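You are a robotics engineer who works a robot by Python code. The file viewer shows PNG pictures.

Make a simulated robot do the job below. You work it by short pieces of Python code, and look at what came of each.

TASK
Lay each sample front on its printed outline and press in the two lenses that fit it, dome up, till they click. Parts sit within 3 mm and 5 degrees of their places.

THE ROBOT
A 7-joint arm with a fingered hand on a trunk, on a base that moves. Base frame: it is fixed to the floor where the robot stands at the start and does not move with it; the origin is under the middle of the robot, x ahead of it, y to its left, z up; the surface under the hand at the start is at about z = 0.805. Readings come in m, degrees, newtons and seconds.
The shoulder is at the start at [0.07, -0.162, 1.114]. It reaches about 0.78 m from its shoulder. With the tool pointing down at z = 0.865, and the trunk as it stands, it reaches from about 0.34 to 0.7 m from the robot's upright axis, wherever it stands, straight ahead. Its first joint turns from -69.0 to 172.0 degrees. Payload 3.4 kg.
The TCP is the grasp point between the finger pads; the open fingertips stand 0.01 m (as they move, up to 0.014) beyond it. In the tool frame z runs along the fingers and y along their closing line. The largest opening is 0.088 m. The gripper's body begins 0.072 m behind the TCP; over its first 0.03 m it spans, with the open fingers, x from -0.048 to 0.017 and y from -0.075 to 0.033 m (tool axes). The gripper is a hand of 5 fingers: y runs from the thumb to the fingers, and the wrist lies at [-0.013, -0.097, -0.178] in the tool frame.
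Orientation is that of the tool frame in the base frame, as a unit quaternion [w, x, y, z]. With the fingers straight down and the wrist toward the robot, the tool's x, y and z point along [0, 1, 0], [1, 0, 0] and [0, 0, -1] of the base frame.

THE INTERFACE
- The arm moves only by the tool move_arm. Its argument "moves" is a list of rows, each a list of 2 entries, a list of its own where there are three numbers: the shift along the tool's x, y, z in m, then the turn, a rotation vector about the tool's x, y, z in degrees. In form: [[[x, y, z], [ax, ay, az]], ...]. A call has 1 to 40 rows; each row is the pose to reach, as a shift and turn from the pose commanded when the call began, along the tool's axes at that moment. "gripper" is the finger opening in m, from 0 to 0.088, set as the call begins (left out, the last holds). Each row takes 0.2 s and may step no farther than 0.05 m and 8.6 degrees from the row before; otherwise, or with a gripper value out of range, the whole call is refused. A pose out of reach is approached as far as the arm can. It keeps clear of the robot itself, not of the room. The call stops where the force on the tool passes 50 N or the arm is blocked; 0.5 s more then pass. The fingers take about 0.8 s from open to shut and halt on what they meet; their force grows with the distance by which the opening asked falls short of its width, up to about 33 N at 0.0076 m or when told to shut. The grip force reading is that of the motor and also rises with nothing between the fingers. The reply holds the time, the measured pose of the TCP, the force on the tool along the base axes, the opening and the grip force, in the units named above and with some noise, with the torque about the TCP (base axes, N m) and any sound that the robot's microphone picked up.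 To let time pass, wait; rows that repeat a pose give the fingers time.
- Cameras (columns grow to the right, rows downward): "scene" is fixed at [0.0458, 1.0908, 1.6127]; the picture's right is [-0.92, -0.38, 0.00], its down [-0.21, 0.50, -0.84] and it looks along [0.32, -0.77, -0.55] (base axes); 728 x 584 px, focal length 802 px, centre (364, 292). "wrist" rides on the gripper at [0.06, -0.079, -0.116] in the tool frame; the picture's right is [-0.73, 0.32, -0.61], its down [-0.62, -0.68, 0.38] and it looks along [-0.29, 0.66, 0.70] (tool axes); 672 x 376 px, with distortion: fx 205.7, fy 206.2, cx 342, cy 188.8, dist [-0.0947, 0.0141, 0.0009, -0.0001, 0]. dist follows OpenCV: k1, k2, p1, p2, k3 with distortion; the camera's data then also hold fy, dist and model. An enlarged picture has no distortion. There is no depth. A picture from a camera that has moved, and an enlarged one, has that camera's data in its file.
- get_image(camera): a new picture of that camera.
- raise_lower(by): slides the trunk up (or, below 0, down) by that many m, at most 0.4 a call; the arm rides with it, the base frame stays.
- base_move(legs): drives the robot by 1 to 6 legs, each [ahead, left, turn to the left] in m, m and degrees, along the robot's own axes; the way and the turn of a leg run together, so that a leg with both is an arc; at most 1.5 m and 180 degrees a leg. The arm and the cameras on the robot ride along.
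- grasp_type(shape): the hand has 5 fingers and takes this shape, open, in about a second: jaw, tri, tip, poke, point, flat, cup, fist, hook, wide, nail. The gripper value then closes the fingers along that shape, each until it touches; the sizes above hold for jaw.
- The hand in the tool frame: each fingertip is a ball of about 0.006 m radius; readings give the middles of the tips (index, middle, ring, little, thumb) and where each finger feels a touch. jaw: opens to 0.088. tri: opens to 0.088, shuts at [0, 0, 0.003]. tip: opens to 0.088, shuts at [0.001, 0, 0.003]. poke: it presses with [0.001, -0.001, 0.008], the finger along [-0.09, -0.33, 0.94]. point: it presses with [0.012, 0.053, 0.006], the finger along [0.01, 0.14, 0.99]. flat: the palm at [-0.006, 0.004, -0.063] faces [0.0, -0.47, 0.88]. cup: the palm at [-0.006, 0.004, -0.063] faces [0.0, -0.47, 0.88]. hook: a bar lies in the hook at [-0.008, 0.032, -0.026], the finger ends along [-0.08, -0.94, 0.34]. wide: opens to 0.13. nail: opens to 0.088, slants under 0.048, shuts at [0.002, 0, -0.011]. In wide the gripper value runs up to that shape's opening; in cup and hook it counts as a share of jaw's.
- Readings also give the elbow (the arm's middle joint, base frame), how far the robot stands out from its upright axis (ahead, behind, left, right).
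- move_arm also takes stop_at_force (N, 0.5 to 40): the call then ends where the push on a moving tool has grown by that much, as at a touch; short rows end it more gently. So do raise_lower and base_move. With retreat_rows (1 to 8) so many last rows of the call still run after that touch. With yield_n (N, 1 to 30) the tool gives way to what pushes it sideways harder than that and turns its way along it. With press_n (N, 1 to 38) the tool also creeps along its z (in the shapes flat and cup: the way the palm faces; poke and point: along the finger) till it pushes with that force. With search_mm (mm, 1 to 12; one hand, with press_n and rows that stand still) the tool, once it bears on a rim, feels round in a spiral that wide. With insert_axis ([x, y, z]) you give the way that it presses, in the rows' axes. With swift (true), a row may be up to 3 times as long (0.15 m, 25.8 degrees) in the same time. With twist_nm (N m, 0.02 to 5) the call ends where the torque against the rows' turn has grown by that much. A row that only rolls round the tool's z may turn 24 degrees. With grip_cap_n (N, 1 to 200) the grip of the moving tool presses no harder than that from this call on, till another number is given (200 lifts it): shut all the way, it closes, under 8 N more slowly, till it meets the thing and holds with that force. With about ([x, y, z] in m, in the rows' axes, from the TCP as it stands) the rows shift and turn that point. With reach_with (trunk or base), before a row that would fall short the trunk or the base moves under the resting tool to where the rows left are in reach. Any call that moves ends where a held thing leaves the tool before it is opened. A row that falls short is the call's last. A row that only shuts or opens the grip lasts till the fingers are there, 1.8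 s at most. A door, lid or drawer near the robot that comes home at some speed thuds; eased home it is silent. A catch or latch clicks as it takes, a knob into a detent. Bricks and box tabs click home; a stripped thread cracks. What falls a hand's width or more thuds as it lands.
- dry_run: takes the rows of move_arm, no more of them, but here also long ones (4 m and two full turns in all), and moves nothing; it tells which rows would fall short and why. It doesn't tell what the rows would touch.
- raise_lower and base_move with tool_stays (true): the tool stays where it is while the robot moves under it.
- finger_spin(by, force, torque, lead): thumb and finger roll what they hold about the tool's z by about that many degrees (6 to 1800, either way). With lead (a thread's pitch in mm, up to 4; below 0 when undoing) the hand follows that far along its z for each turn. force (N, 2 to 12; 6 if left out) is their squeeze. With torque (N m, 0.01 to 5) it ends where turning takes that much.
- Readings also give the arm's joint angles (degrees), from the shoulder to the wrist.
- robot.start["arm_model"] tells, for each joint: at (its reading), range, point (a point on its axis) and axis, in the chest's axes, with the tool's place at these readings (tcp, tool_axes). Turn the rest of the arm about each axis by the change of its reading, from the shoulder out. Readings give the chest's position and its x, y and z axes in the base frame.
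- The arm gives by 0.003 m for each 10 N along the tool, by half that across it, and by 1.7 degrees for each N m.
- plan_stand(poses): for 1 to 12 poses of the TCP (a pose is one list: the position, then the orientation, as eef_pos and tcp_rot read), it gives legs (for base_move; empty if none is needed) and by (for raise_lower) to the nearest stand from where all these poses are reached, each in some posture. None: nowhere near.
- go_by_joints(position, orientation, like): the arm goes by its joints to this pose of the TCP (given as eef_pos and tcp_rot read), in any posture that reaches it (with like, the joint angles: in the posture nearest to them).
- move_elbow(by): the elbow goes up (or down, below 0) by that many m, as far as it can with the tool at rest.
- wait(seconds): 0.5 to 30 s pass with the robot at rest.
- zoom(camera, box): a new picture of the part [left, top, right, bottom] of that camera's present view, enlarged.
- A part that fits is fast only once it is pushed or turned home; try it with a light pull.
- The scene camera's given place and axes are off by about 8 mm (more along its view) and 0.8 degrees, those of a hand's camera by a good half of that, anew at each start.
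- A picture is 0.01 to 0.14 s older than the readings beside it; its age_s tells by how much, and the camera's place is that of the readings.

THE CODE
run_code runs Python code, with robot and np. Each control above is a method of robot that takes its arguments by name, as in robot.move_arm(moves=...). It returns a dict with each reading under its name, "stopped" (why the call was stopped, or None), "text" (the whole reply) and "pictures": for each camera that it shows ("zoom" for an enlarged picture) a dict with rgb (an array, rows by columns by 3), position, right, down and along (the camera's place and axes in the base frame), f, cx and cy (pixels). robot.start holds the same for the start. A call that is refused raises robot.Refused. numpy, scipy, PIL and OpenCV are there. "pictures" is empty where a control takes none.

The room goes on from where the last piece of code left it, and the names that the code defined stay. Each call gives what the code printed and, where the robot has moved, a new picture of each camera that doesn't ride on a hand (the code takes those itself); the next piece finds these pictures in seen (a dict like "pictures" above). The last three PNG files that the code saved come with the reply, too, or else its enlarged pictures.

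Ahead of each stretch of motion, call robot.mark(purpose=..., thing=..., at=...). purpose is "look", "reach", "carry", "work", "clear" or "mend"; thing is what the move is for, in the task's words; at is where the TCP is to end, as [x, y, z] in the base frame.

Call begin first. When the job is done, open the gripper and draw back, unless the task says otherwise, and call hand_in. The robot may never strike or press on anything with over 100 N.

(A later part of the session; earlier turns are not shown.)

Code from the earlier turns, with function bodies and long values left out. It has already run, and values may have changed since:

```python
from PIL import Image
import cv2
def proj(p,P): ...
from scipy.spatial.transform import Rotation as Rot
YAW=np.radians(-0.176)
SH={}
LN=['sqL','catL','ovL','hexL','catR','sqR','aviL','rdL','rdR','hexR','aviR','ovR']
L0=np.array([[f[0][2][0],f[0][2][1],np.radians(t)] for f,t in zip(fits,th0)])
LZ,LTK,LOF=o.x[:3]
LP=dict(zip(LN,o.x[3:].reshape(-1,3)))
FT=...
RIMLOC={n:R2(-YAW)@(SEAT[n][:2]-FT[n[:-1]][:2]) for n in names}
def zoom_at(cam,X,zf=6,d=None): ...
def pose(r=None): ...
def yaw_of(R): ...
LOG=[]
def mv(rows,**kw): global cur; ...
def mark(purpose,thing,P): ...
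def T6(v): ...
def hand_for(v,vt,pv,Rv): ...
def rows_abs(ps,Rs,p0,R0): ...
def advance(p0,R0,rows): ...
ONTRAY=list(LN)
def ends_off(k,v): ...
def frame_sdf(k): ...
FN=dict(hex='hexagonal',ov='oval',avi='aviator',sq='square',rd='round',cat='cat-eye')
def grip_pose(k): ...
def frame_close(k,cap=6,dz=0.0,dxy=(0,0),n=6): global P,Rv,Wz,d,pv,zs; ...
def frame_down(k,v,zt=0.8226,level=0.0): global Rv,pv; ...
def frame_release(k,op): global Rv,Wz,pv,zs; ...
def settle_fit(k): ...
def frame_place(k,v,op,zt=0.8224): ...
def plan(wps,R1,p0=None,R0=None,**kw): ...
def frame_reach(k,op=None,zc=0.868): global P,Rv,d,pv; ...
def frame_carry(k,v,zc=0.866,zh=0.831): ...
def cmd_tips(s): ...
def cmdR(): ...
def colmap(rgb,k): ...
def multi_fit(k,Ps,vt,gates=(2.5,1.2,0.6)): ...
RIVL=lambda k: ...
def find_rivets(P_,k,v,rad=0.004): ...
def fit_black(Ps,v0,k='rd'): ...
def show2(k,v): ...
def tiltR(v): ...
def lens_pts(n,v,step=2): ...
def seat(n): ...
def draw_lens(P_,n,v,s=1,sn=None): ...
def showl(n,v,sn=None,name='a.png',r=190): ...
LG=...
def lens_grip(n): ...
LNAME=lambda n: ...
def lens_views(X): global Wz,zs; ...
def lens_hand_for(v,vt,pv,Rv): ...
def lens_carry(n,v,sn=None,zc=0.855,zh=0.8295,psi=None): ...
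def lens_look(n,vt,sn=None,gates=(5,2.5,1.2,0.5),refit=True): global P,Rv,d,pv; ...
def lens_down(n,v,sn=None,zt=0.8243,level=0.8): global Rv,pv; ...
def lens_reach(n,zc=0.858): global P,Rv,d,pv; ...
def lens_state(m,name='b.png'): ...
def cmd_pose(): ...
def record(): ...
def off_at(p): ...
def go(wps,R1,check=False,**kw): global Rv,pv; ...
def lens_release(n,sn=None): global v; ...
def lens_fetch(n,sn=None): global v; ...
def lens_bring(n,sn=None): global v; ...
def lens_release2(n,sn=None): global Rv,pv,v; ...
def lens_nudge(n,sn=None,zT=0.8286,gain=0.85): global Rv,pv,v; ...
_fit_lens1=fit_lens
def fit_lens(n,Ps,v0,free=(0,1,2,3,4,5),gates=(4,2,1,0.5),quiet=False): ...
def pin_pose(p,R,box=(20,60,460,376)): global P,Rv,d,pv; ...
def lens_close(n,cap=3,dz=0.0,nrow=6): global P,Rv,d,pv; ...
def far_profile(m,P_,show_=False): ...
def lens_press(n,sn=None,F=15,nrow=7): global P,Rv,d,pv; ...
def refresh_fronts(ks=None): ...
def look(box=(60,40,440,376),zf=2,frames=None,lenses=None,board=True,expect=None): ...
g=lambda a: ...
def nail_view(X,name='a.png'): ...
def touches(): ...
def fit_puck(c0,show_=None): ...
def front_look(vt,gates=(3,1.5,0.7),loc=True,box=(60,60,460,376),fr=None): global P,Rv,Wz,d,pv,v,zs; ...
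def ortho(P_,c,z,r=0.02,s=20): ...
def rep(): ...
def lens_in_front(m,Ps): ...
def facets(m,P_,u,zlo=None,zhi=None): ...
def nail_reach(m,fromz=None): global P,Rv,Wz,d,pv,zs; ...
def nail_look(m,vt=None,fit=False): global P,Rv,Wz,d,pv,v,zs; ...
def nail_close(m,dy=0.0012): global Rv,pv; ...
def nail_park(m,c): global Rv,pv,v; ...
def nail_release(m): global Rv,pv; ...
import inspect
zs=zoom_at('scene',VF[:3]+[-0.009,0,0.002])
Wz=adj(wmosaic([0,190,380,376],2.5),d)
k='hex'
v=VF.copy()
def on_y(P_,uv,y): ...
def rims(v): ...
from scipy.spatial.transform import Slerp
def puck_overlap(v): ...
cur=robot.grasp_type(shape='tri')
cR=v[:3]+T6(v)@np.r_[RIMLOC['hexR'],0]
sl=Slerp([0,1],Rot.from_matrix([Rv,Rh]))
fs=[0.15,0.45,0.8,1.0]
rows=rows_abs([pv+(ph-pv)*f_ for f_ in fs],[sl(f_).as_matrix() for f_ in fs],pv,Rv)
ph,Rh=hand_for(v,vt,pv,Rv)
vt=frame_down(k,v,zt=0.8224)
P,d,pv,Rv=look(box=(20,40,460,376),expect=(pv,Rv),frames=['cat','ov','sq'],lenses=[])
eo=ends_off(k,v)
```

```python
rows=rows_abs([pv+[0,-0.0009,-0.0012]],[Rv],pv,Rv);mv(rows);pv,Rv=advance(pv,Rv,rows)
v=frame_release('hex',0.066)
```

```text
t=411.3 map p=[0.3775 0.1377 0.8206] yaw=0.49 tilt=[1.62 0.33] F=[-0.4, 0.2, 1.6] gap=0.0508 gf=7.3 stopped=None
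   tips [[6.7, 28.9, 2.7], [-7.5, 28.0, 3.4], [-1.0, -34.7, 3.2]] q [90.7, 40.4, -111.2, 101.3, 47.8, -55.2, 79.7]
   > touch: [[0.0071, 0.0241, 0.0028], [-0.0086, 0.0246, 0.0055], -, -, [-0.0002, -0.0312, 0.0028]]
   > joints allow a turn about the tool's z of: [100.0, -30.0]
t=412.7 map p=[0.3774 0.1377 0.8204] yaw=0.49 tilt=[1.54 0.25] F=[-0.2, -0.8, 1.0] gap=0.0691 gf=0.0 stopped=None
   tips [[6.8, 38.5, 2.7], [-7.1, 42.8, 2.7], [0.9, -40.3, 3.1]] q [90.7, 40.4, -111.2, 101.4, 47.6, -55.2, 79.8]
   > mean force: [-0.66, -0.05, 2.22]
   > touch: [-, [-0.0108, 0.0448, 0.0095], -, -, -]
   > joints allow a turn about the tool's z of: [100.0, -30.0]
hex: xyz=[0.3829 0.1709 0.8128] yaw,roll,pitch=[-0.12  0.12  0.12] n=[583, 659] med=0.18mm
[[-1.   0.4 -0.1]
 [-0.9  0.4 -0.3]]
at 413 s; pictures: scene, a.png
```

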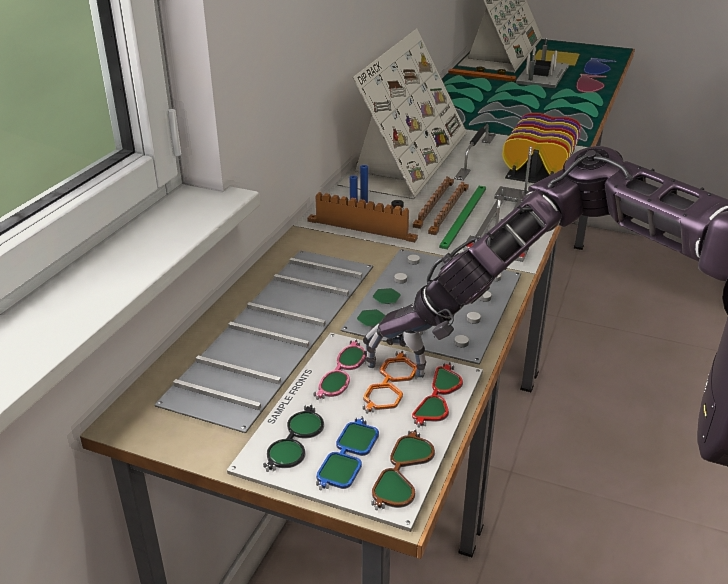

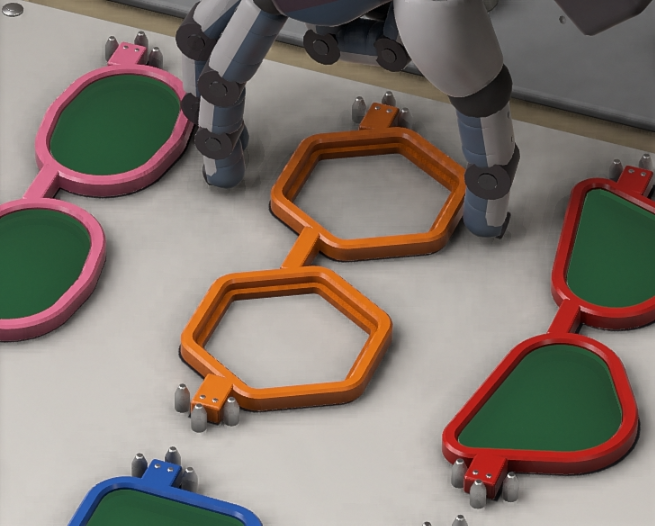

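```python
settle_fit('hex')
for n in LP: print(n,LP[n][:2].round(4),np.degrees(LP[n][2]).round(1),'size',((SH[n].max(0)-SH[n].min(0))*1000).round(1))
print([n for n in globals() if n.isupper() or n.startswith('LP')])
import matplotlib
```

```text
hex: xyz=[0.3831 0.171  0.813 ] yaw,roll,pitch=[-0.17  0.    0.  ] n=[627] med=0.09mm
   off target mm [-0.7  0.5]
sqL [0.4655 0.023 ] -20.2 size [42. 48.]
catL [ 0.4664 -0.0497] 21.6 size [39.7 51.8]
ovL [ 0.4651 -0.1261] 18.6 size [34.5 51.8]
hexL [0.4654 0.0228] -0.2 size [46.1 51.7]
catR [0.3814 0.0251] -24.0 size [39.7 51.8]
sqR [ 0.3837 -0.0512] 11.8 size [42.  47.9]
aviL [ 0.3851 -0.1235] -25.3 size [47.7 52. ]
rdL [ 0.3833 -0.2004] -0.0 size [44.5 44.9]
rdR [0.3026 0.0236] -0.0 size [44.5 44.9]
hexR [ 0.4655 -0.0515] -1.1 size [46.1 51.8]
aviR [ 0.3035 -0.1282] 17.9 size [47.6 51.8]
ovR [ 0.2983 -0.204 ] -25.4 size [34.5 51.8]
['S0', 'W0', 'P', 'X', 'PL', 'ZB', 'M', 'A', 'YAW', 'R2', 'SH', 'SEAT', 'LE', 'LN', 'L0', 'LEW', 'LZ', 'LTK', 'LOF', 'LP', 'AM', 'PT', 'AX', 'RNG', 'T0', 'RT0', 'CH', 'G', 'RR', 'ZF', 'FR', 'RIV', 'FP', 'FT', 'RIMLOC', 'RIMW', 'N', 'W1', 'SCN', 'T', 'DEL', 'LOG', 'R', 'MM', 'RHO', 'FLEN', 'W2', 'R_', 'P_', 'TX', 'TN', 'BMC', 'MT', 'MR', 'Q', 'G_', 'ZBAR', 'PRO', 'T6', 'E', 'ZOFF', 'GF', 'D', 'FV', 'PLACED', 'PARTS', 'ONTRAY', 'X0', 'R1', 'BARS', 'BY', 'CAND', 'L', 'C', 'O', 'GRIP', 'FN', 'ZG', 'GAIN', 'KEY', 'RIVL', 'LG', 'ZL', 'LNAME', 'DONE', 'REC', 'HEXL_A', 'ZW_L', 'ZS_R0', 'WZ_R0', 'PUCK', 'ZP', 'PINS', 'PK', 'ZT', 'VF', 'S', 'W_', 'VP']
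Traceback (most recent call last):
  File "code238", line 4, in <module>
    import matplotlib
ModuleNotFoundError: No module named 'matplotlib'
at 413 s; pictures: 2317_zoom.png
```

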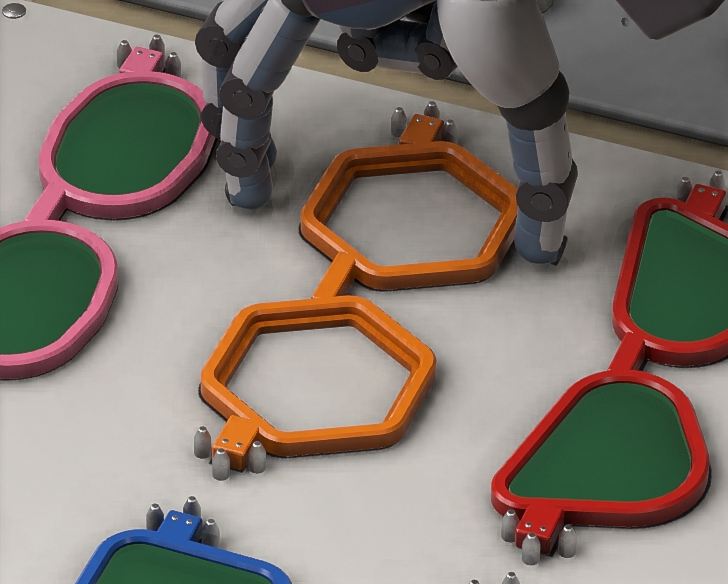

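```python
print(type(L0));print(L0 if not isinstance(L0,dict) else {n:(np.round(L0[n],4).tolist()) for n in L0})
print(type(LN),LN if len(str(LN))<1500 else str(LN)[:1500])
print({n:LG[n] for n in LG} if isinstance(LG,dict) else LG)
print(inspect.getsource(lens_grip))
# hand yaw at each low grip over the tray, from the log
for r in LOG:
    p_,R_=pose(r)
    if p_[1]<0.05 and p_[2]<0.8215 and r['gripper_force']>1.5 and r['clock']<300: print(r['clock'],p_.round(3),round(np.degrees(yaw_of(R_)),1))
```

```text
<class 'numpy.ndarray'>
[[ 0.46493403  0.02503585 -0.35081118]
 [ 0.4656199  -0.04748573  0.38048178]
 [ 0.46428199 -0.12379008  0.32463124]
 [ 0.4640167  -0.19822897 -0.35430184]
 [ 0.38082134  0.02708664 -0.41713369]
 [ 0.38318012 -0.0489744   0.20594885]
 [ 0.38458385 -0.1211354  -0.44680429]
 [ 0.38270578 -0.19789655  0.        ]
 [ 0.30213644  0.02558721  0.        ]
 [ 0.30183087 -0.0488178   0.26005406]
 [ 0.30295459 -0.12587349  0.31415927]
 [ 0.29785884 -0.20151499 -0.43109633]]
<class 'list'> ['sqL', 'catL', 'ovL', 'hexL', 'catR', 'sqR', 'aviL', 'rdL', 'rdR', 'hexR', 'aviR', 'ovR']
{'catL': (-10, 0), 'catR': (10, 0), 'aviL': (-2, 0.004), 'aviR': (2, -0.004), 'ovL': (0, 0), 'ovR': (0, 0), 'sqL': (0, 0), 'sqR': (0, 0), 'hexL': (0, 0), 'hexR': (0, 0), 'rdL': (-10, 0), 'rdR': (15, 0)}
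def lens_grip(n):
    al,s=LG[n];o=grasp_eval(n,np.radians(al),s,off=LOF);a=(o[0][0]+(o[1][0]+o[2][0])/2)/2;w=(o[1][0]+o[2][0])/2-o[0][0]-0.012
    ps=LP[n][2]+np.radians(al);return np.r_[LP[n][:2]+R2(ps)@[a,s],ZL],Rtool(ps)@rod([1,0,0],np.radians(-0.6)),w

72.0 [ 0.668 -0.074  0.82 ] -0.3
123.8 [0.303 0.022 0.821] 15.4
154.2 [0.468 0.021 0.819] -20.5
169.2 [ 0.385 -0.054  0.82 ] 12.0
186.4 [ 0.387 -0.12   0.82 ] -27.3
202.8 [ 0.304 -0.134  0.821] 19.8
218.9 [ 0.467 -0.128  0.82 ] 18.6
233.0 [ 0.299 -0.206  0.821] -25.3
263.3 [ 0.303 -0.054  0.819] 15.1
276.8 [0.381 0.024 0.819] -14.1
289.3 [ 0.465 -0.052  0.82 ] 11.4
at 413 s; pictures: none, as the robot has not moved
```

```python
from scipy.spatial import cKDTree
def dense(q,m=10):
    q2=np.vstack([q,q[:1]]);t=np.linspace(0,len(q),len(q)*m,endpoint=False);return np.c_[np.interp(t,np.arange(len(q2)),q2[:,0]),np.interp(t,np.arange(len(q2)),q2[:,1])]
for kk in ('rd','ov','sq','hex','cat','avi'):
    a=SH[kk+'L'];b=SH[kk+'R'];D_=cKDTree(dense(b)).query(a)[0]*1000;Dm=cKDTree(dense(b*[1,-1])).query(a)[0]*1000
    print(kk,'L vs R max',D_.max().round(2),' L vs mirrored R',Dm.max().round(2))
im=np.full((420,1200,3),255,np.uint8)
for i,kk in enumerate(('rd','ov','sq','hex')):
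    for s,col in (('L',(255,0,0)),('R',(0,0,255))):
        q=SH[kk+s];cv2.polylines(im,[np.round(np.c_[150+300*i-q[:,1]*5400,210-q[:,0]*5400]*16).astype(np.int32)],True,col,1,cv2.LINE_AA,4)
Image.fromarray(im).save('a.png')
```

```text
rd L vs R max 0.05  L vs mirrored R 0.06
ov L vs R max 0.05  L vs mirrored R 0.06
sq L vs R max 0.09  L vs mirrored R 0.09
hex L vs R max 0.07  L vs mirrored R 0.07
cat L vs R max 8.04  L vs mirrored R 0.09
avi L vs R max 6.9  L vs mirrored R 0.12
at 413 s; pictures: a.png
```

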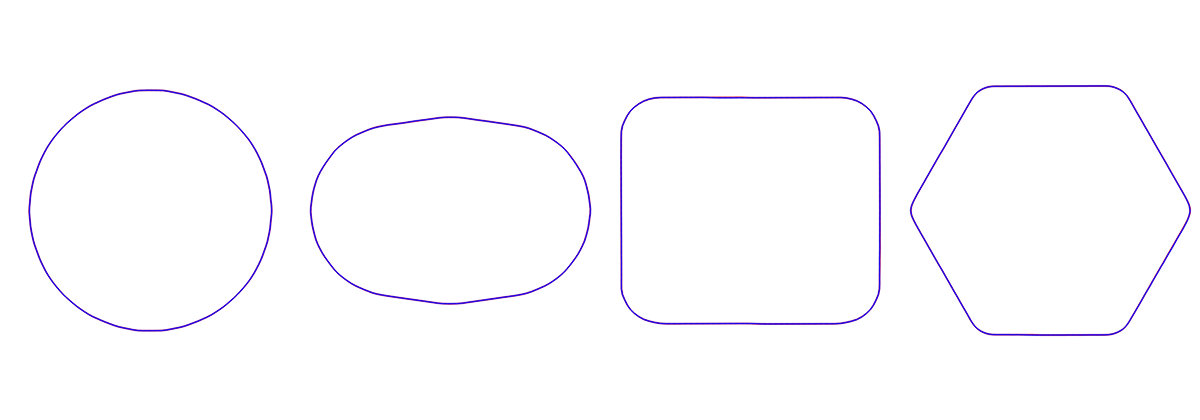

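```python
mark('clear',FN['hex']+' sample front',pv+[0,0,0.014])
rows=rows_abs([pv+[0,0,z_] for z_ in (0.004,0.014)],[Rv]*2,pv,Rv);mv(rows);pv,Rv=advance(pv,Rv,rows)
print(ONTRAY)
ok=lens_reach('hexR',zc=0.846);print(ok)
lens_views(np.r_[LP['hexR'][:2],LZ]);u=_fit_lens1('hexR',[zs,Wz],np.r_[LP['hexR'][:2],LZ,LP['hexR'][2],0,0],free=(0,1,3),gates=(3,1.5,0.6));showl('hexR',u)
```

```text
t=413.6 map p=[0.3789 0.1361 0.8336] yaw=0.49 tilt=[1.54 0.57] F=[-0.8, -0.2, 0.2] gap=0.0673 gf=0.0 stopped=None
   tips [[6.8, 38.5, 2.7], [-6.6, 39.2, 2.3], [0.9, -40.3, 3.1]] q [92.3, 40.9, -110.5, 102.1, 49.8, -56.3, 78.4]
   > joints allow a turn about the tool's z of: [100.0, -30.0]
['hexL', 'hexR']
t=415.8 map p=[ 0.4667 -0.0543  0.8246] yaw=-0.97 tilt=[-0.08 -0.4 ] F=[0.4, 0.3, -1.3] gap=0.0635 gf=0.0 stopped=None
   tips [[7.2, 35.4, 4.1], [-6.6, 35.9, 3.1], [0.0, -36.0, 3.3]] q [91.2, 45.8, -113.0, 63.8, 83.5, -35.6, 27.6]
   > joints allow a turn about the tool's z of: [80.0, 0.0]
vision p=[ 0.465  -0.0517  0.8269] yaw=-0.89 tilt=[ 0.22 -0.83] n=[90, 81, 0] e=0.24 minus reading [-1.7  2.6  2.2] minus expected [-0.5 -0.1  1.4]
   width 0.0456 to go [ 0.5  0.1 -4.4]
True
lens hexR: xyz=[ 0.4655 -0.0515  0.819 ] yaw,tilt=[-1.  0.  0.] n=[188, 371] med=0.10mm
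at 416 s; pictures: scene, a.png
```

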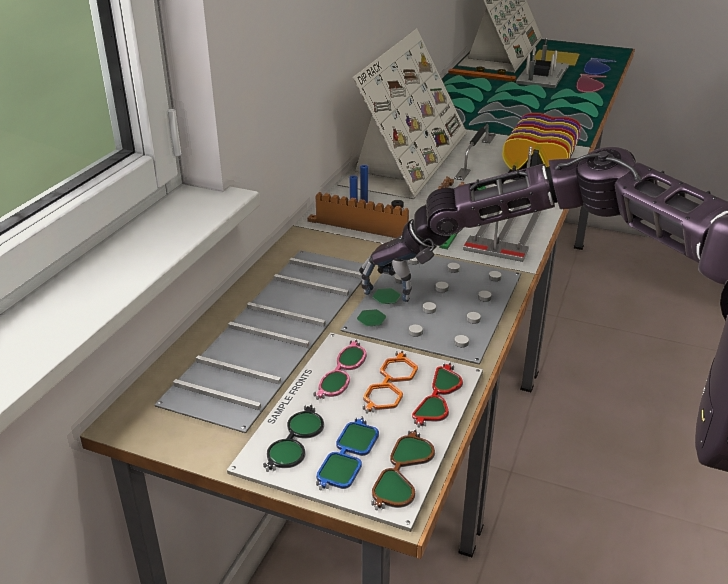

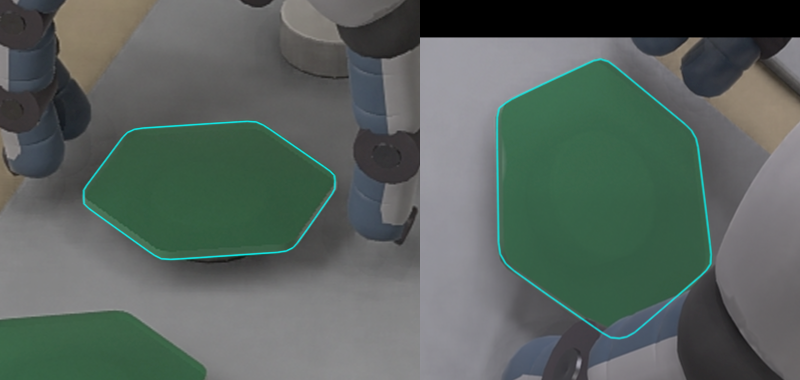

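```python
za=zoom_at('wrist',np.r_[LP['hexR'][:2],0.821],zf=4,d=d);zb=zoom_at('wrist',np.r_[LP['hexL'][:2],0.821],zf=3.2,d=d);zc_=zoom_at('scene',np.r_[0.4655,-0.014,0.821])
def topview(P_,c,z,s=9000,half=0.032):
    n=int(2*half*s);ii,jj=np.mgrid[0:n,0:n];X=np.c_[c[0]+half-ii.ravel()/s,c[1]+half-jj.ravel()/s,np.full(n*n,z)]
    uv=proj(P_,X).reshape(n,n,2).astype(np.float32);return cv2.remap(P_['rgb'],uv[...,0],uv[...,1],cv2.INTER_CUBIC)
Image.fromarray(g(np.hstack([za['rgb'],zb['rgb']]))).save('a.png')
Image.fromarray(g(np.hstack([topview(za,LP['hexR'],0.8205),topview(zb,LP['hexL'],0.8205)]))).save('b.png')
Image.fromarray(g(np.hstack([topview(zc_,LP['hexR'],0.8205),topview(zc_,LP['hexL'],0.8205)]))).save('c.png')
```

```text
at 416 s; pictures: a.png, b.png, c.png
```

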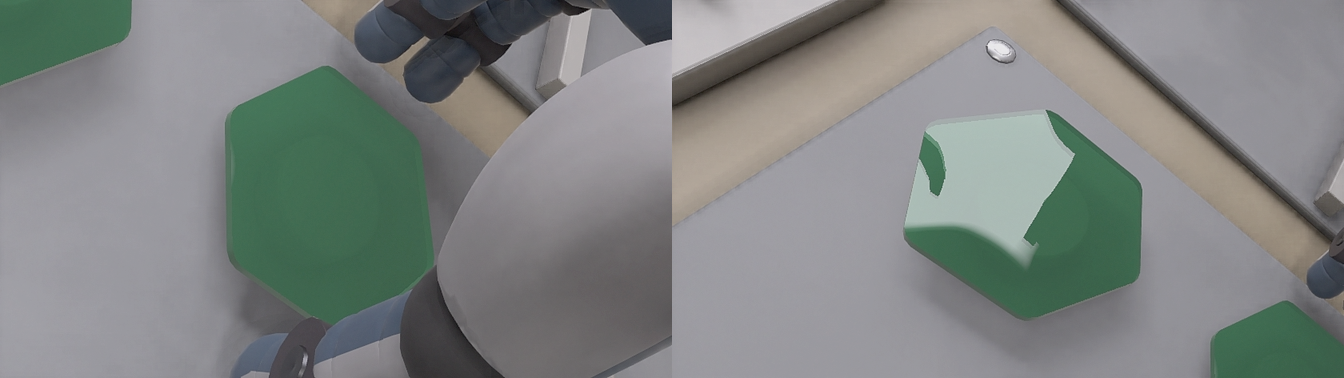

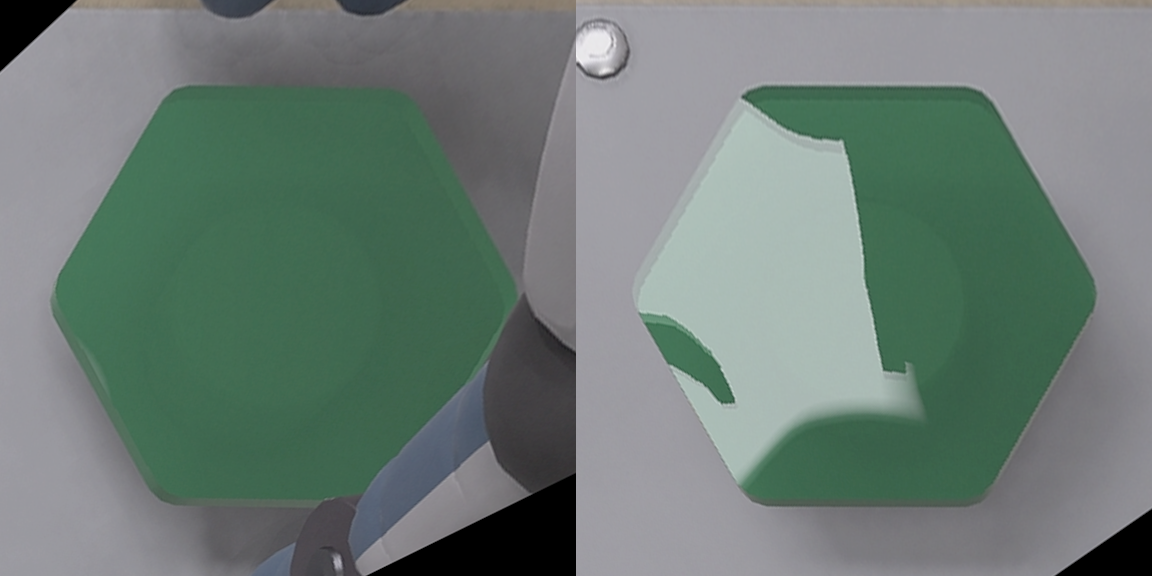

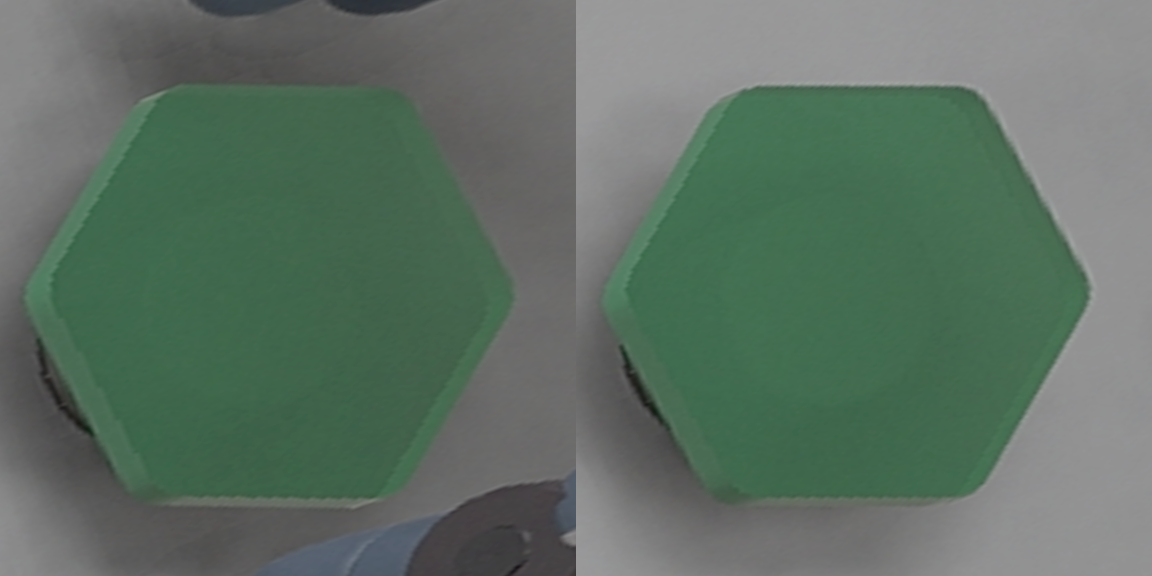

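```python
refresh_fronts(['hex'])
record()
v=lens_close('hexR')
if cur['stopped'] or cur['gripper_force']<1.5 or np.abs(v[4:]).max()>np.radians(6): print('CHECK grip');showl('hexR',v)
else: print(lens_bring('hexR','hexL'))
```

```text
hex: xyz=[0.3831 0.171  0.813 ] yaw,roll,pitch=[-0.12  0.    0.  ] n=[681, 680] med=0.09mm
    shift [-0.  0.] off outline [-0.7  0.6] 0.06
   true minus commanded [-2.3  1.6  3.9] [ 0.23 -0.26  0.18]
t=417.4 map p=[ 0.4675 -0.0536  0.8194] yaw=-0.97 tilt=[-0.08 -0.4 ] F=[-0.3, -0.5, 0.0] gap=0.0473 gf=3.0 stopped=None
   tips [[7.7, 20.0, 2.6], [-7.4, 22.8, 3.3], [0.0, -36.0, 3.3]] q [90.4, 45.5, -112.8, 63.1, 83.5, -35.1, 27.4]
   > mean force: [0.17, 0.09, -0.17]
   > touch: [[0.0077, 0.0155, 0.0009], -, -, -, [-0.0007, -0.0314, 0.0037]]
   > joints allow a turn about the tool's z of: [80.0, 0.0]
lens hexR: xyz=[ 0.4586 -0.0509  0.819 ] yaw,tilt=[-3.2  0.   0. ] score=245 (first 245, shift [0. 0. 0.])
lens hexR: xyz=[ 0.4584 -0.0507  0.8196] yaw,tilt=[-2.4  0.3 -2.2] score=338 (first 338, shift [0. 0. 0.])
   moved [-5.6  0.8  0.6] tips over lens mid [-0.6 -1.3  0.5]
t=420.2 map p=[0.3809 0.2052 0.8308] yaw=0.97 tilt=[ 0.   -0.32] F=[-0.1, 0.0, -0.4] gap=0.0438 gf=3.3 stopped=None
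   tips [[7.3, 19.5, 3.5], [-7.7, 21.0, 3.0], [0.6, -34.3, 3.1]] q [96.0, 28.8, -113.6, 99.8, 51.4, -60.2, 86.2]
   > touch: [[0.007, 0.0161, 0.0002], [-0.0076, 0.0154, 0.001], -, -, [-0.0004, -0.0297, 0.003]]
   > joints allow a turn about the tool's z of: [90.0, -40.0]
vision p=[0.3808 0.2062 0.8338] yaw=0.81 tilt=[-0.24 -0.12] n=[136, 69, 172, 250, 716] e=0.28 minus reading [-0.1  1.   3. ] minus expected [-0.2  0.4 -0.7]
lens hexR: xyz=[0.3737 0.2076 0.8332] yaw,tilt=[-0.2  0.7 -1.9] score=416 (first 416, shift [0. 0. 0.])
   front moved [-0. -0.] [327, 446]
   lens off seat mm [-0.1  1.2] yaw -0.0
   true minus commanded [-1.2  1.2  2.1] [-0.18  0.26 -0.47]
t=421.2 map p=[0.3813 0.2048 0.8264] yaw=1.30 tilt=[-0.25  0.56] F=[-0.8, 0.2, 0.4] gap=0.0438 gf=3.2 stopped=None
   tips [[7.3, 19.5, 3.5], [-7.7, 21.0, 3.0], [0.6, -34.3, 3.1]] q [95.5, 28.5, -113.7, 98.7, 52.1, -59.6, 85.1]
   > touch: [[0.0063, 0.0157, 0.001], [-0.008, 0.0158, 0.0011], -, -, [0.0001, -0.0297, 0.003]]
   > joints allow a turn about the tool's z of: [80.0, -40.0]
vision p=[0.3815 0.2059 0.8289] yaw=1.13 tilt=[-0.48  0.6 ] n=[149, 73, 163, 255, 717] e=0.26 minus reading [0.2 1.1 2.5] minus expected [0.6 0.9 0.6]
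lens hexR: xyz=[0.3746 0.2071 0.8281] yaw,tilt=[ 0.   0.4 -1.2] score=419 (first 419, shift [0. 0. 0.])
   front moved [-0.  0.] [329, 468]
   lens off seat mm [0.7 0.8] yaw 0.2
True
at 421 s; pictures: scene, a.png
```

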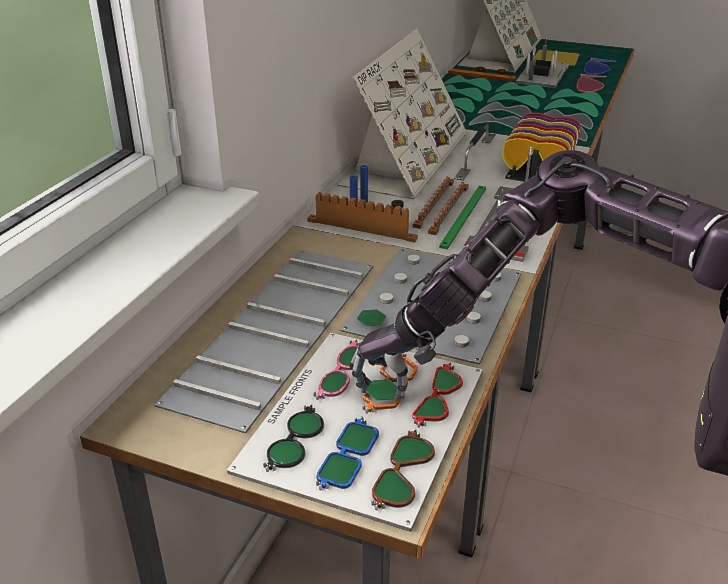

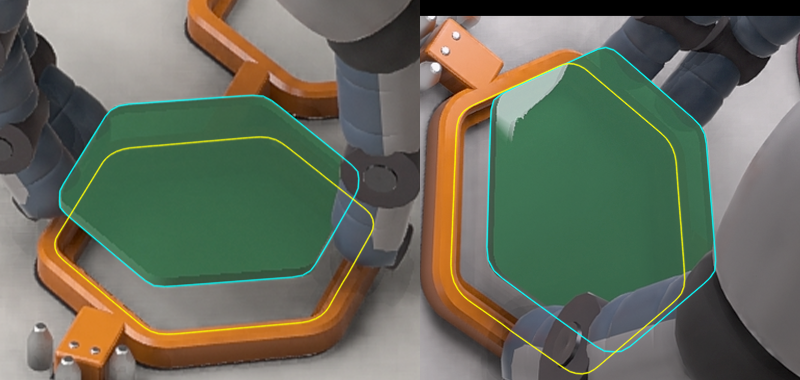

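```python
lens_nudge('hexR','hexL',zT=0.8278,gain=0.7)
s_=seat('hexL')
if np.linalg.norm(v[:2]-s_[:2])<0.0011:
    lens_release('hexR','hexL')
    print('edge top over board',far_profile('hexL',zs))
    print('wrist',far_profile('hexL',Wz))
```

```text
t=421.9 map p=[0.3828 0.2044 0.8262] yaw=1.30 tilt=[-0.17  0.48] F=[0.0, 0.4, 0.0] gap=0.0438 gf=3.1 stopped=None
   tips [[7.3, 19.5, 3.5], [-7.7, 21.0, 3.0], [0.6, -34.3, 3.1]] q [95.4, 28.8, -113.7, 98.8, 52.0, -59.5, 85.0]
   > touch: [[0.0069, 0.0162, 0.0018], [-0.0074, 0.0161, 0.0008], -, -, [0.0002, -0.0296, 0.0022]]
   > joints allow a turn about the tool's z of: [80.0, -40.0]
vision p=[0.3815 0.2039 0.8282] yaw=1.10 tilt=[-0.44  0.6 ] n=[177, 69, 175, 254, 716] e=0.27 minus reading [-1.3 -0.5  2. ] minus expected [ 0.5 -1.4  0.4]
lens hexR: xyz=[0.3746 0.2051 0.8274] yaw,tilt=[-0.   0.4 -1.2] score=410 (first 410, shift [0. 0. 0.])
   front moved [0. 0.] [324, 439]
   lens off seat mm [ 0.8 -1.2] yaw 0.2
at 422 s; pictures: scene, a.png
```

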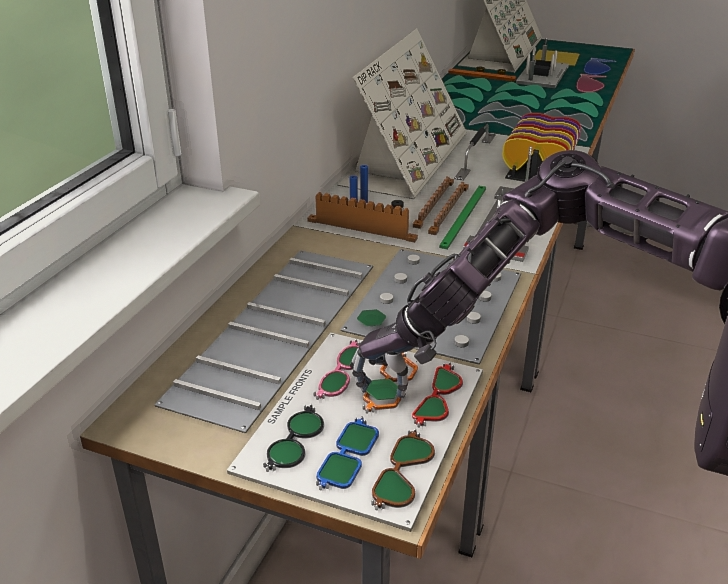

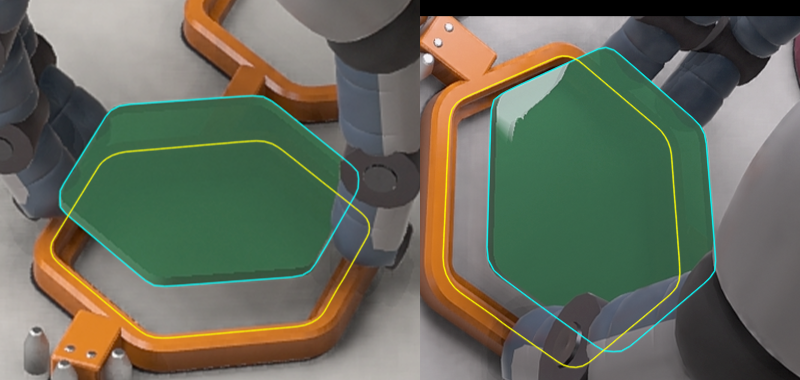

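```python
lens_nudge('hexR','hexL',zT=0.8279,gain=0.55)
s_=seat('hexL')
if np.linalg.norm(v[:2]-s_[:2])<0.0012:
    lens_release('hexR','hexL')
    print('edge top over board',far_profile('hexL',zs))
    print('wrist',far_profile('hexL',Wz))
```

```text
t=422.2 map p=[0.382  0.2037 0.8252] yaw=1.30 tilt=[-0.25  0.4 ] F=[0.9, 0.6, 1.6] gap=0.0438 gf=2.9 stopped=None
   tips [[7.3, 19.5, 3.5], [-7.7, 21.0, 3.0], [0.6, -34.3, 3.1]] q [95.3, 28.8, -113.7, 99.0, 51.8, -59.6, 85.2]
   > touch: [[0.0081, 0.0182, 0.0043], [-0.0081, 0.0158, 0.0038], -, -, [-0.0012, -0.0298, 0.0036]]
   > joints allow a turn about the tool's z of: [80.0, -40.0]
vision p=[0.3809 0.2041 0.8278] yaw=1.09 tilt=[-0.45  0.57] n=[170, 67, 165, 251, 716] e=0.29 minus reading [-1.1  0.4  2.6] minus expected [-0.2 -0.4 -0.1]
lens hexR: xyz=[0.374  0.2054 0.8272] yaw,tilt=[-0.   0.2 -1.1] score=390 (first 390, shift [0. 0. 0.])
   front moved [-0.1  0. ] [317, 428]
   lens off seat mm [ 0.3 -1. ] yaw 0.1
t=423.6 map p=[0.3817 0.204  0.825 ] yaw=1.30 tilt=[-0.17  0.48] F=[-0.5, 0.3, -0.1] gap=0.0596 gf=0.1 stopped=None
   tips [[8.2, 34.8, 3.4], [-7.1, 35.2, 3.0], [0.7, -36.7, 3.1]] q [95.3, 28.8, -113.7, 99.0, 51.8, -59.6, 85.2]
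   > mean force: [0.24, -0.43, 0.34]
   > joints allow a turn about the tool's z of: [80.0, -40.0]
lens hexR: xyz=[0.3739 0.2069 0.8179] yaw,tilt=[0.8 1.  0. ] score=360 (first 360, shift [0. 0. 0.])
   lens off seat mm [0.2 0.5] yaw 1.0
edge top over board [(-137, np.float64(3.6)), (-128, np.float64(6.2)), (-118, np.float64(5.8)), (-108, np.float64(5.8)), (-99, np.float64(5.9)), (-91, np.float64(5.7)), (-83, np.float64(6.4)), (-74, np.float64(6.1)), (-64, np.float64(6.2)), (-55, np.float64(6.0)), (-45, np.float64(6.1)), (-36, np.float64(6.0)), (-28, np.float64(6.5))]
wrist [(25, np.float64(6.8)), (-91, np.float64(5.6)), (-83, np.float64(6.6)), (-74, np.float64(6.6)), (-64, np.float64(6.4)), (-55, np.float64(6.4)), (-45, np.float64(6.3)), (-36, np.float64(6.2)), (-28, np.float64(6.7)), (-20, np.float64(7.0)), (-11, np.float64(7.0)), (-1, np.float64(7.2)), (8, np.float64(7.1)), (17, np.float64(7.0))]
at 424 s; pictures: scene, a.png
```

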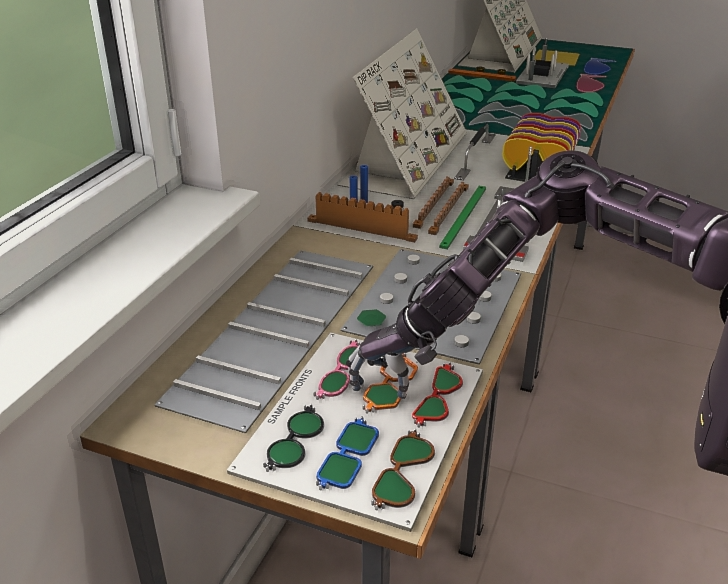

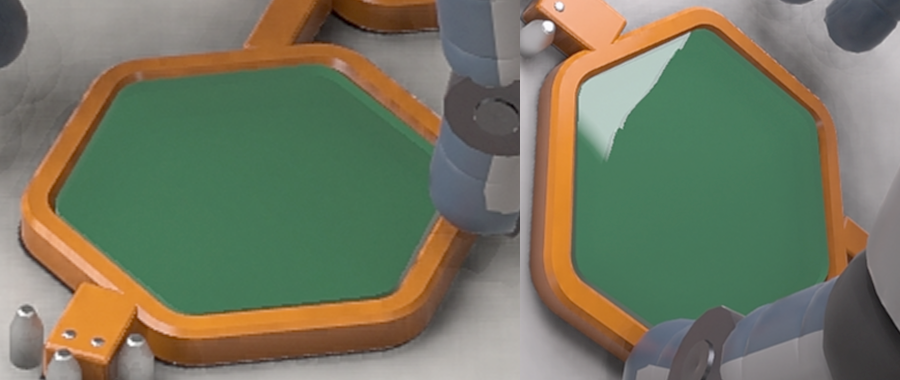

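```python
ok=lens_press('hexR','hexL');lens_state('hexL')
```

```text
t=424.9 map p=[0.3739 0.2062 0.8304] yaw=0.81 tilt=[0.08 0.08] F=[-0.5, -0.8, 0.0] gap=0.029 gf=0.1 stopped=None
   tips [[6.2, 20.1, 4.5], [-8.3, 18.0, 3.5], [0.3, -22.4, 2.6]] q [95.7, 29.4, -113.2, 101.6, 50.8, -61.4, 87.3]
   > joints allow a turn about the tool's z of: [90.0, -40.0]
t=427.1 map p=[0.373  0.2069 0.824 ] yaw=0.97 tilt=[ 0.33 -0.32] F=[0.6, 1.0, 13.8] gap=0.0047 gf=7.4 stopped=None
   tips [[6.9, 3.3, 1.9], [-7.1, 2.9, 1.2], [0.8, -3.9, -0.4]] q [94.5, 29.2, -113.1, 101.1, 49.4, -60.9, 87.8]
   > mean force: [0.06, 0.09, 11.52]
   > touch: [[0.0033, 0.0025, 0.0067], -, -, -, [0.002, -0.0028, 0.0056]]
   > joints allow a turn about the tool's z of: [90.0, -40.0]
   > heard: snap
SNAPPED ['rdR', 'rdL', 'sqL', 'sqR', 'aviL', 'aviR', 'ovL', 'ovR', 'catR', 'catL', 'hexL']
at 427 s; pictures: scene, b.png
```

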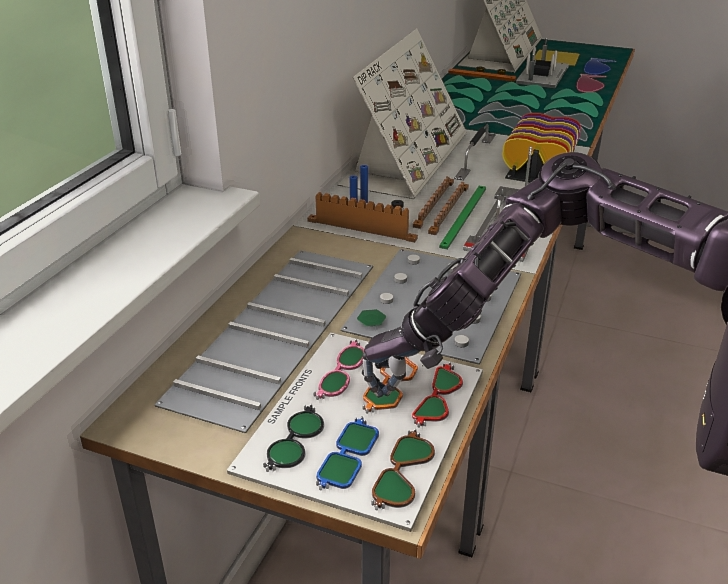

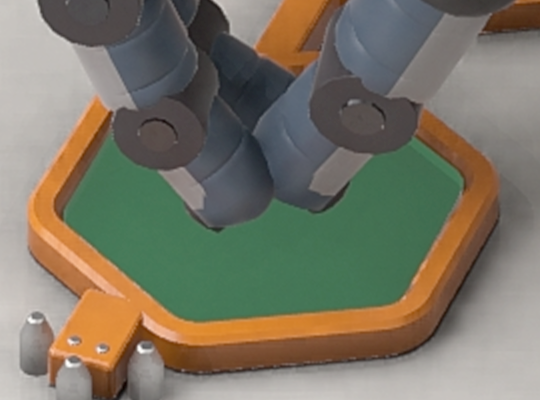

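```python
print(ONTRAY)
ok=lens_reach('hexL',zc=0.848);print(ok)
if ok:
    refresh_fronts(['hex']);record()
    v=lens_close('hexL')
    if cur['stopped'] or cur['gripper_force']<1.5 or np.abs(v[4:]).max()>np.radians(6): print('CHECK grip');showl('hexL',v)
    else: print(lens_bring('hexL','hexR'))
```

```text
['hexL']
t=429.5 map p=[0.4666 0.0205 0.8236] yaw=-0.32 tilt=[ 0.24 -0.24] F=[0.2, -0.1, -0.4] gap=0.0597 gf=0.1 stopped=None
   tips [[7.8, 36.1, 3.9], [-7.8, 35.7, 2.9], [-0.3, -37.4, 3.0]] q [91.1, 41.2, -111.7, 71.5, 70.7, -39.8, 45.0]
   > joints allow a turn about the tool's z of: [80.0, -10.0]
vision p=[0.4648 0.0231 0.8257] yaw=-0.33 tilt=[ 0.05 -0.17] n=[374, 87, 25] e=0.40 minus reading [-1.8  2.6  2.1] minus expected [-0.6  0.2  0.2]
   width 0.0456 to go [ 0.6 -0.2 -3.2]
True
hex: xyz=[0.3838 0.1712 0.813 ] yaw,roll,pitch=[-0.65  0.    0.  ] n=[576, 583] med=0.10mm
    shift [0.8 0.1] off outline [0.  0.7] -0.47
   true minus commanded [-2.2  1.7  2.8] [ 0.09  0.4  -0.16]
t=431.2 map p=[0.4676 0.0221 0.8208] yaw=-0.32 tilt=[-0.   -0.97] F=[-0.2, 0.0, 0.0] gap=0.0432 gf=2.4 stopped=None
   tips [[7.3, 26.4, 2.8], [-6.9, 25.5, 2.6], [-0.1, -28.9, 3.7]] q [90.8, 41.2, -111.9, 71.7, 69.2, -39.2, 46.3]
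   > mean force: [-0.02, 0.24, 0.04]
   > touch: [[0.0075, 0.0209, 0.0028], [-0.0075, 0.0229, 0.0029], -, -, [-0.0006, -0.0244, 0.0031]]
   > joints allow a turn about the tool's z of: [90.0, -10.0]
lens hexL: xyz=[0.4642 0.0231 0.8197] yaw,tilt=[-1.4  0.   0. ] score=332 (first 264, shift [-0.5  0.4  0.7])
lens hexL: xyz=[0.4643 0.023  0.8195] yaw,tilt=[-1.   0.4 -0.7] score=361 (first 361, shift [0. 0. 0.])
   moved [0.4 0.1 0.5] tips over lens mid [ 0.3  0.6 -0.8]
t=433.3 map p=[0.3767 0.1341 0.831 ] yaw=0.00 tilt=[ 0.   -0.97] F=[0.4, 0.6, 0.5] gap=0.0432 gf=3.0 stopped=None
   tips [[7.3, 26.4, 2.8], [-6.9, 25.5, 2.6], [-0.1, -28.9, 3.7]] q [92.2, 41.4, -110.2, 103.9, 47.2, -58.5, 79.7]
   > touch: [[0.0072, 0.0218, 0.0018], [-0.0069, 0.0225, 0.0031], -, -, [0.0005, -0.0234, 0.0023]]
   > joints allow a turn about the tool's z of: [90.0, -30.0]
vision p=[0.376  0.1346 0.8339] yaw=0.01 tilt=[-0.41 -1.17] n=[248, 157, 430, 394] e=0.33 minus reading [-0.7  0.5  2.9] minus expected [ 0.9 -1.2 -0.6]
lens hexL: xyz=[0.3744 0.135  0.8315] yaw,tilt=[-0.8  0.9 -0.7] score=349 (first 349, shift [0. 0. 0.])
   front moved [-0. -0.] [401, 257]
   lens off seat mm [ 0.3 -0.9] yaw -0.1
   true minus commanded [-0.3  0.2  2.6] [-0.42 -0.18 -0.09]
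t=434.5 map p=[0.3769 0.1353 0.8272] yaw=0.16 tilt=[-0.73 -0.57] F=[-0.7, 0.3, -0.4] gap=0.0432 gf=2.8 stopped=None
   tips [[7.3, 26.4, 2.8], [-6.9, 25.5, 2.6], [-0.1, -28.9, 3.7]] q [92.3, 40.4, -111.5, 103.2, 47.1, -58.2, 80.3]
   > touch: [[0.0073, 0.0229, 0.0031], [-0.0066, 0.0223, 0.0034], -, -, [-0.0003, -0.0242, 0.0032]]
   > joints allow a turn about the tool's z of: [90.0, -30.0]
vision p=[0.3762 0.1365 0.8289] yaw=0.08 tilt=[-0.93 -0.76] n=[236, 158, 435, 359] e=0.35 minus reading [-0.7  1.2  1.8] minus expected [0.5 1.  0.5]
lens hexL: xyz=[0.375  0.1366 0.8259] yaw,tilt=[-0.4  0.2 -0.6] score=352 (first 352, shift [0. 0. 0.])
   front moved [-0. -0.] [438, 261]
   lens off seat mm [0.9 0.7] yaw 0.3
True
at 434 s; pictures: scene, a.png
```

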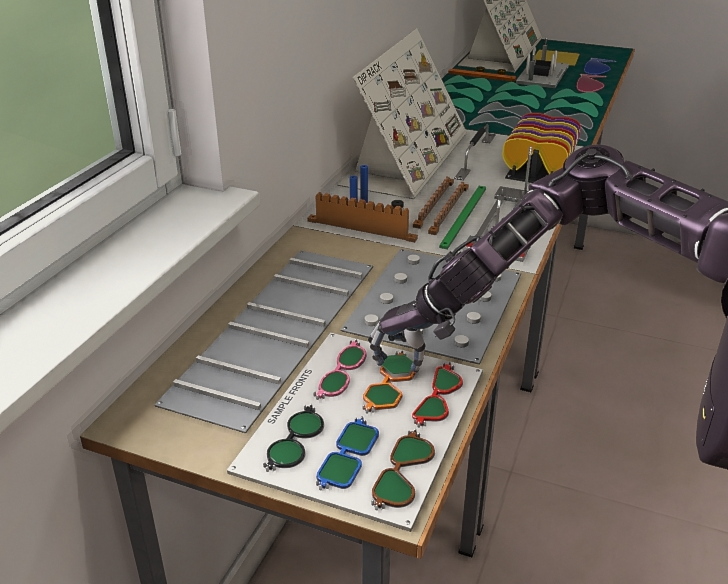

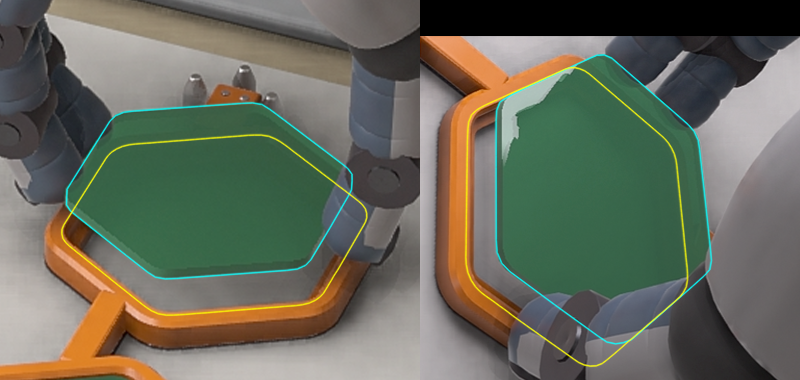

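```python
lens_nudge('hexL','hexR',zT=0.8281,gain=0.45)
s_=seat('hexR')
if np.linalg.norm(v[:2]-s_[:2])<0.0012:
    lens_release('hexL','hexR')
    print('edge top over board',[(a,float(b)) for a,b in far_profile('hexR',zs)])
```

```text
t=434.9 map p=[0.3765 0.135  0.8254] yaw=0.16 tilt=[-0.57 -0.73] F=[0.5, 0.6, -0.3] gap=0.0432 gf=3.0 stopped=None
   tips [[7.3, 26.4, 2.8], [-6.9, 25.5, 2.6], [-0.1, -28.9, 3.7]] q [92.3, 40.5, -111.5, 103.3, 47.0, -58.2, 80.4]
   > touch: [[0.007, 0.0218, 0.0031], [-0.0066, 0.0218, 0.0028], -, -, [0.0001, -0.0242, 0.0026]]
   > joints allow a turn about the tool's z of: [90.0, -30.0]
vision p=[0.3759 0.1363 0.8283] yaw=0.07 tilt=[-0.91 -0.77] n=[232, 163, 435, 356] e=0.34 minus reading [-0.6  1.3  3. ] minus expected [0.  0.1 0.2]
lens hexL: xyz=[0.3746 0.1365 0.8255] yaw,tilt=[-0.7  0.1 -0.4] score=300 (first 300, shift [0. 0. 0.])
   front moved [ 0. -0.] [434, 248]
   lens off seat mm [0.5 0.6] yaw -0.1
t=436.3 map p=[0.3764 0.1349 0.8252] yaw=0.16 tilt=[-0.57 -0.57] F=[0.2, -0.2, -0.2] gap=0.0585 gf=0.1 stopped=None
   tips [[6.4, 34.7, 3.7], [-6.7, 35.1, 2.8], [-0.1, -36.1, 3.3]] q [92.3, 40.5, -111.5, 103.3, 47.0, -58.2, 80.4]
   > mean force: [0.02, -0.06, 0.05]
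   > joints allow a turn about the tool's z of: [90.0, -30.0]
lens hexL: xyz=[0.3738 0.1359 0.8177] yaw,tilt=[-0.2  0.   0. ] score=373 (first 373, shift [0. 0. 0.])
   lens off seat mm [-0.3  0. ] yaw 0.4
edge top over board [(-145, 6.9), (-136, 6.6), (-127, 6.9), (-117, 6.7), (-107, 6.6), (-98, 6.9), (-90, 6.6), (-82, 6.6), (-73, 6.4), (-64, 6.3), (-54, 6.3), (-44, 6.4), (-36, 6.4), (-28, 6.0)]
at 436 s; pictures: scene, a.png
```

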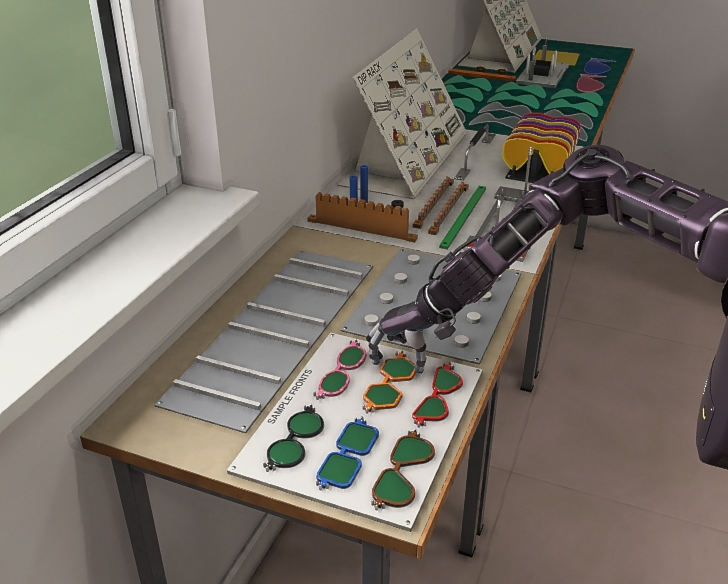

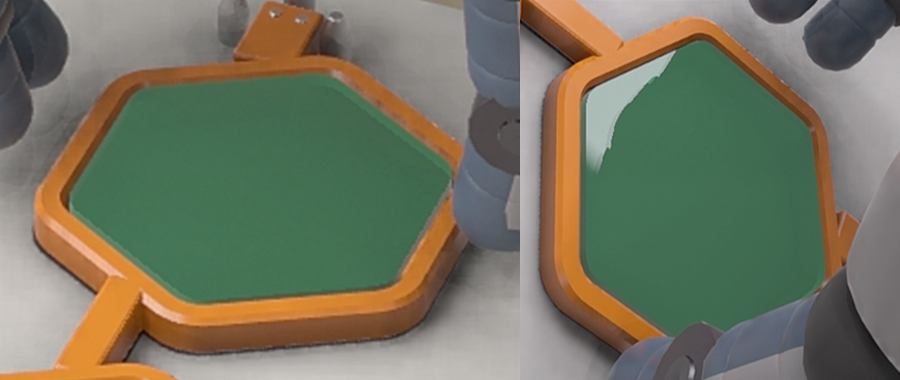

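```python
ok=lens_press('hexL','hexR');lens_state('hexR')
```

```text
t=437.6 map p=[0.3745 0.1357 0.8306] yaw=0.16 tilt=[ 0.57 -0.24] F=[-0.1, 0.5, 0.3] gap=0.0265 gf=0.0 stopped=None
   tips [[6.9, 15.9, 3.0], [-7.0, 16.4, 2.8], [-0.2, -21.5, 1.9]] q [92.5, 41.2, -110.9, 103.7, 48.3, -57.8, 79.8]
   > joints allow a turn about the tool's z of: [90.0, -30.0]
t=439.8 map p=[0.3775 0.1369 0.825 ] yaw=0.16 tilt=[ 0.65 -0.49] F=[2.9, -0.3, 15.5] gap=0.0032 gf=7.6 stopped=None
   tips [[6.9, 3.2, 2.9], [-8.0, 2.5, 2.2], [1.2, -3.5, 0.1]] q [91.4, 40.8, -110.7, 102.6, 47.4, -57.1, 79.9]
   > mean force: [2.04, -0.89, 11.66]
   > touch: [[0.0039, 0.0043, 0.0068], -, -, -, -]
   > joints allow a turn about the tool's z of: [100.0, -30.0]
   > heard: snap
SNAPPED ['rdR', 'rdL', 'sqL', 'sqR', 'aviL', 'aviR', 'ovL', 'ovR', 'catR', 'catL', 'hexL', 'hexR']
at 440 s; pictures: scene, b.png
```

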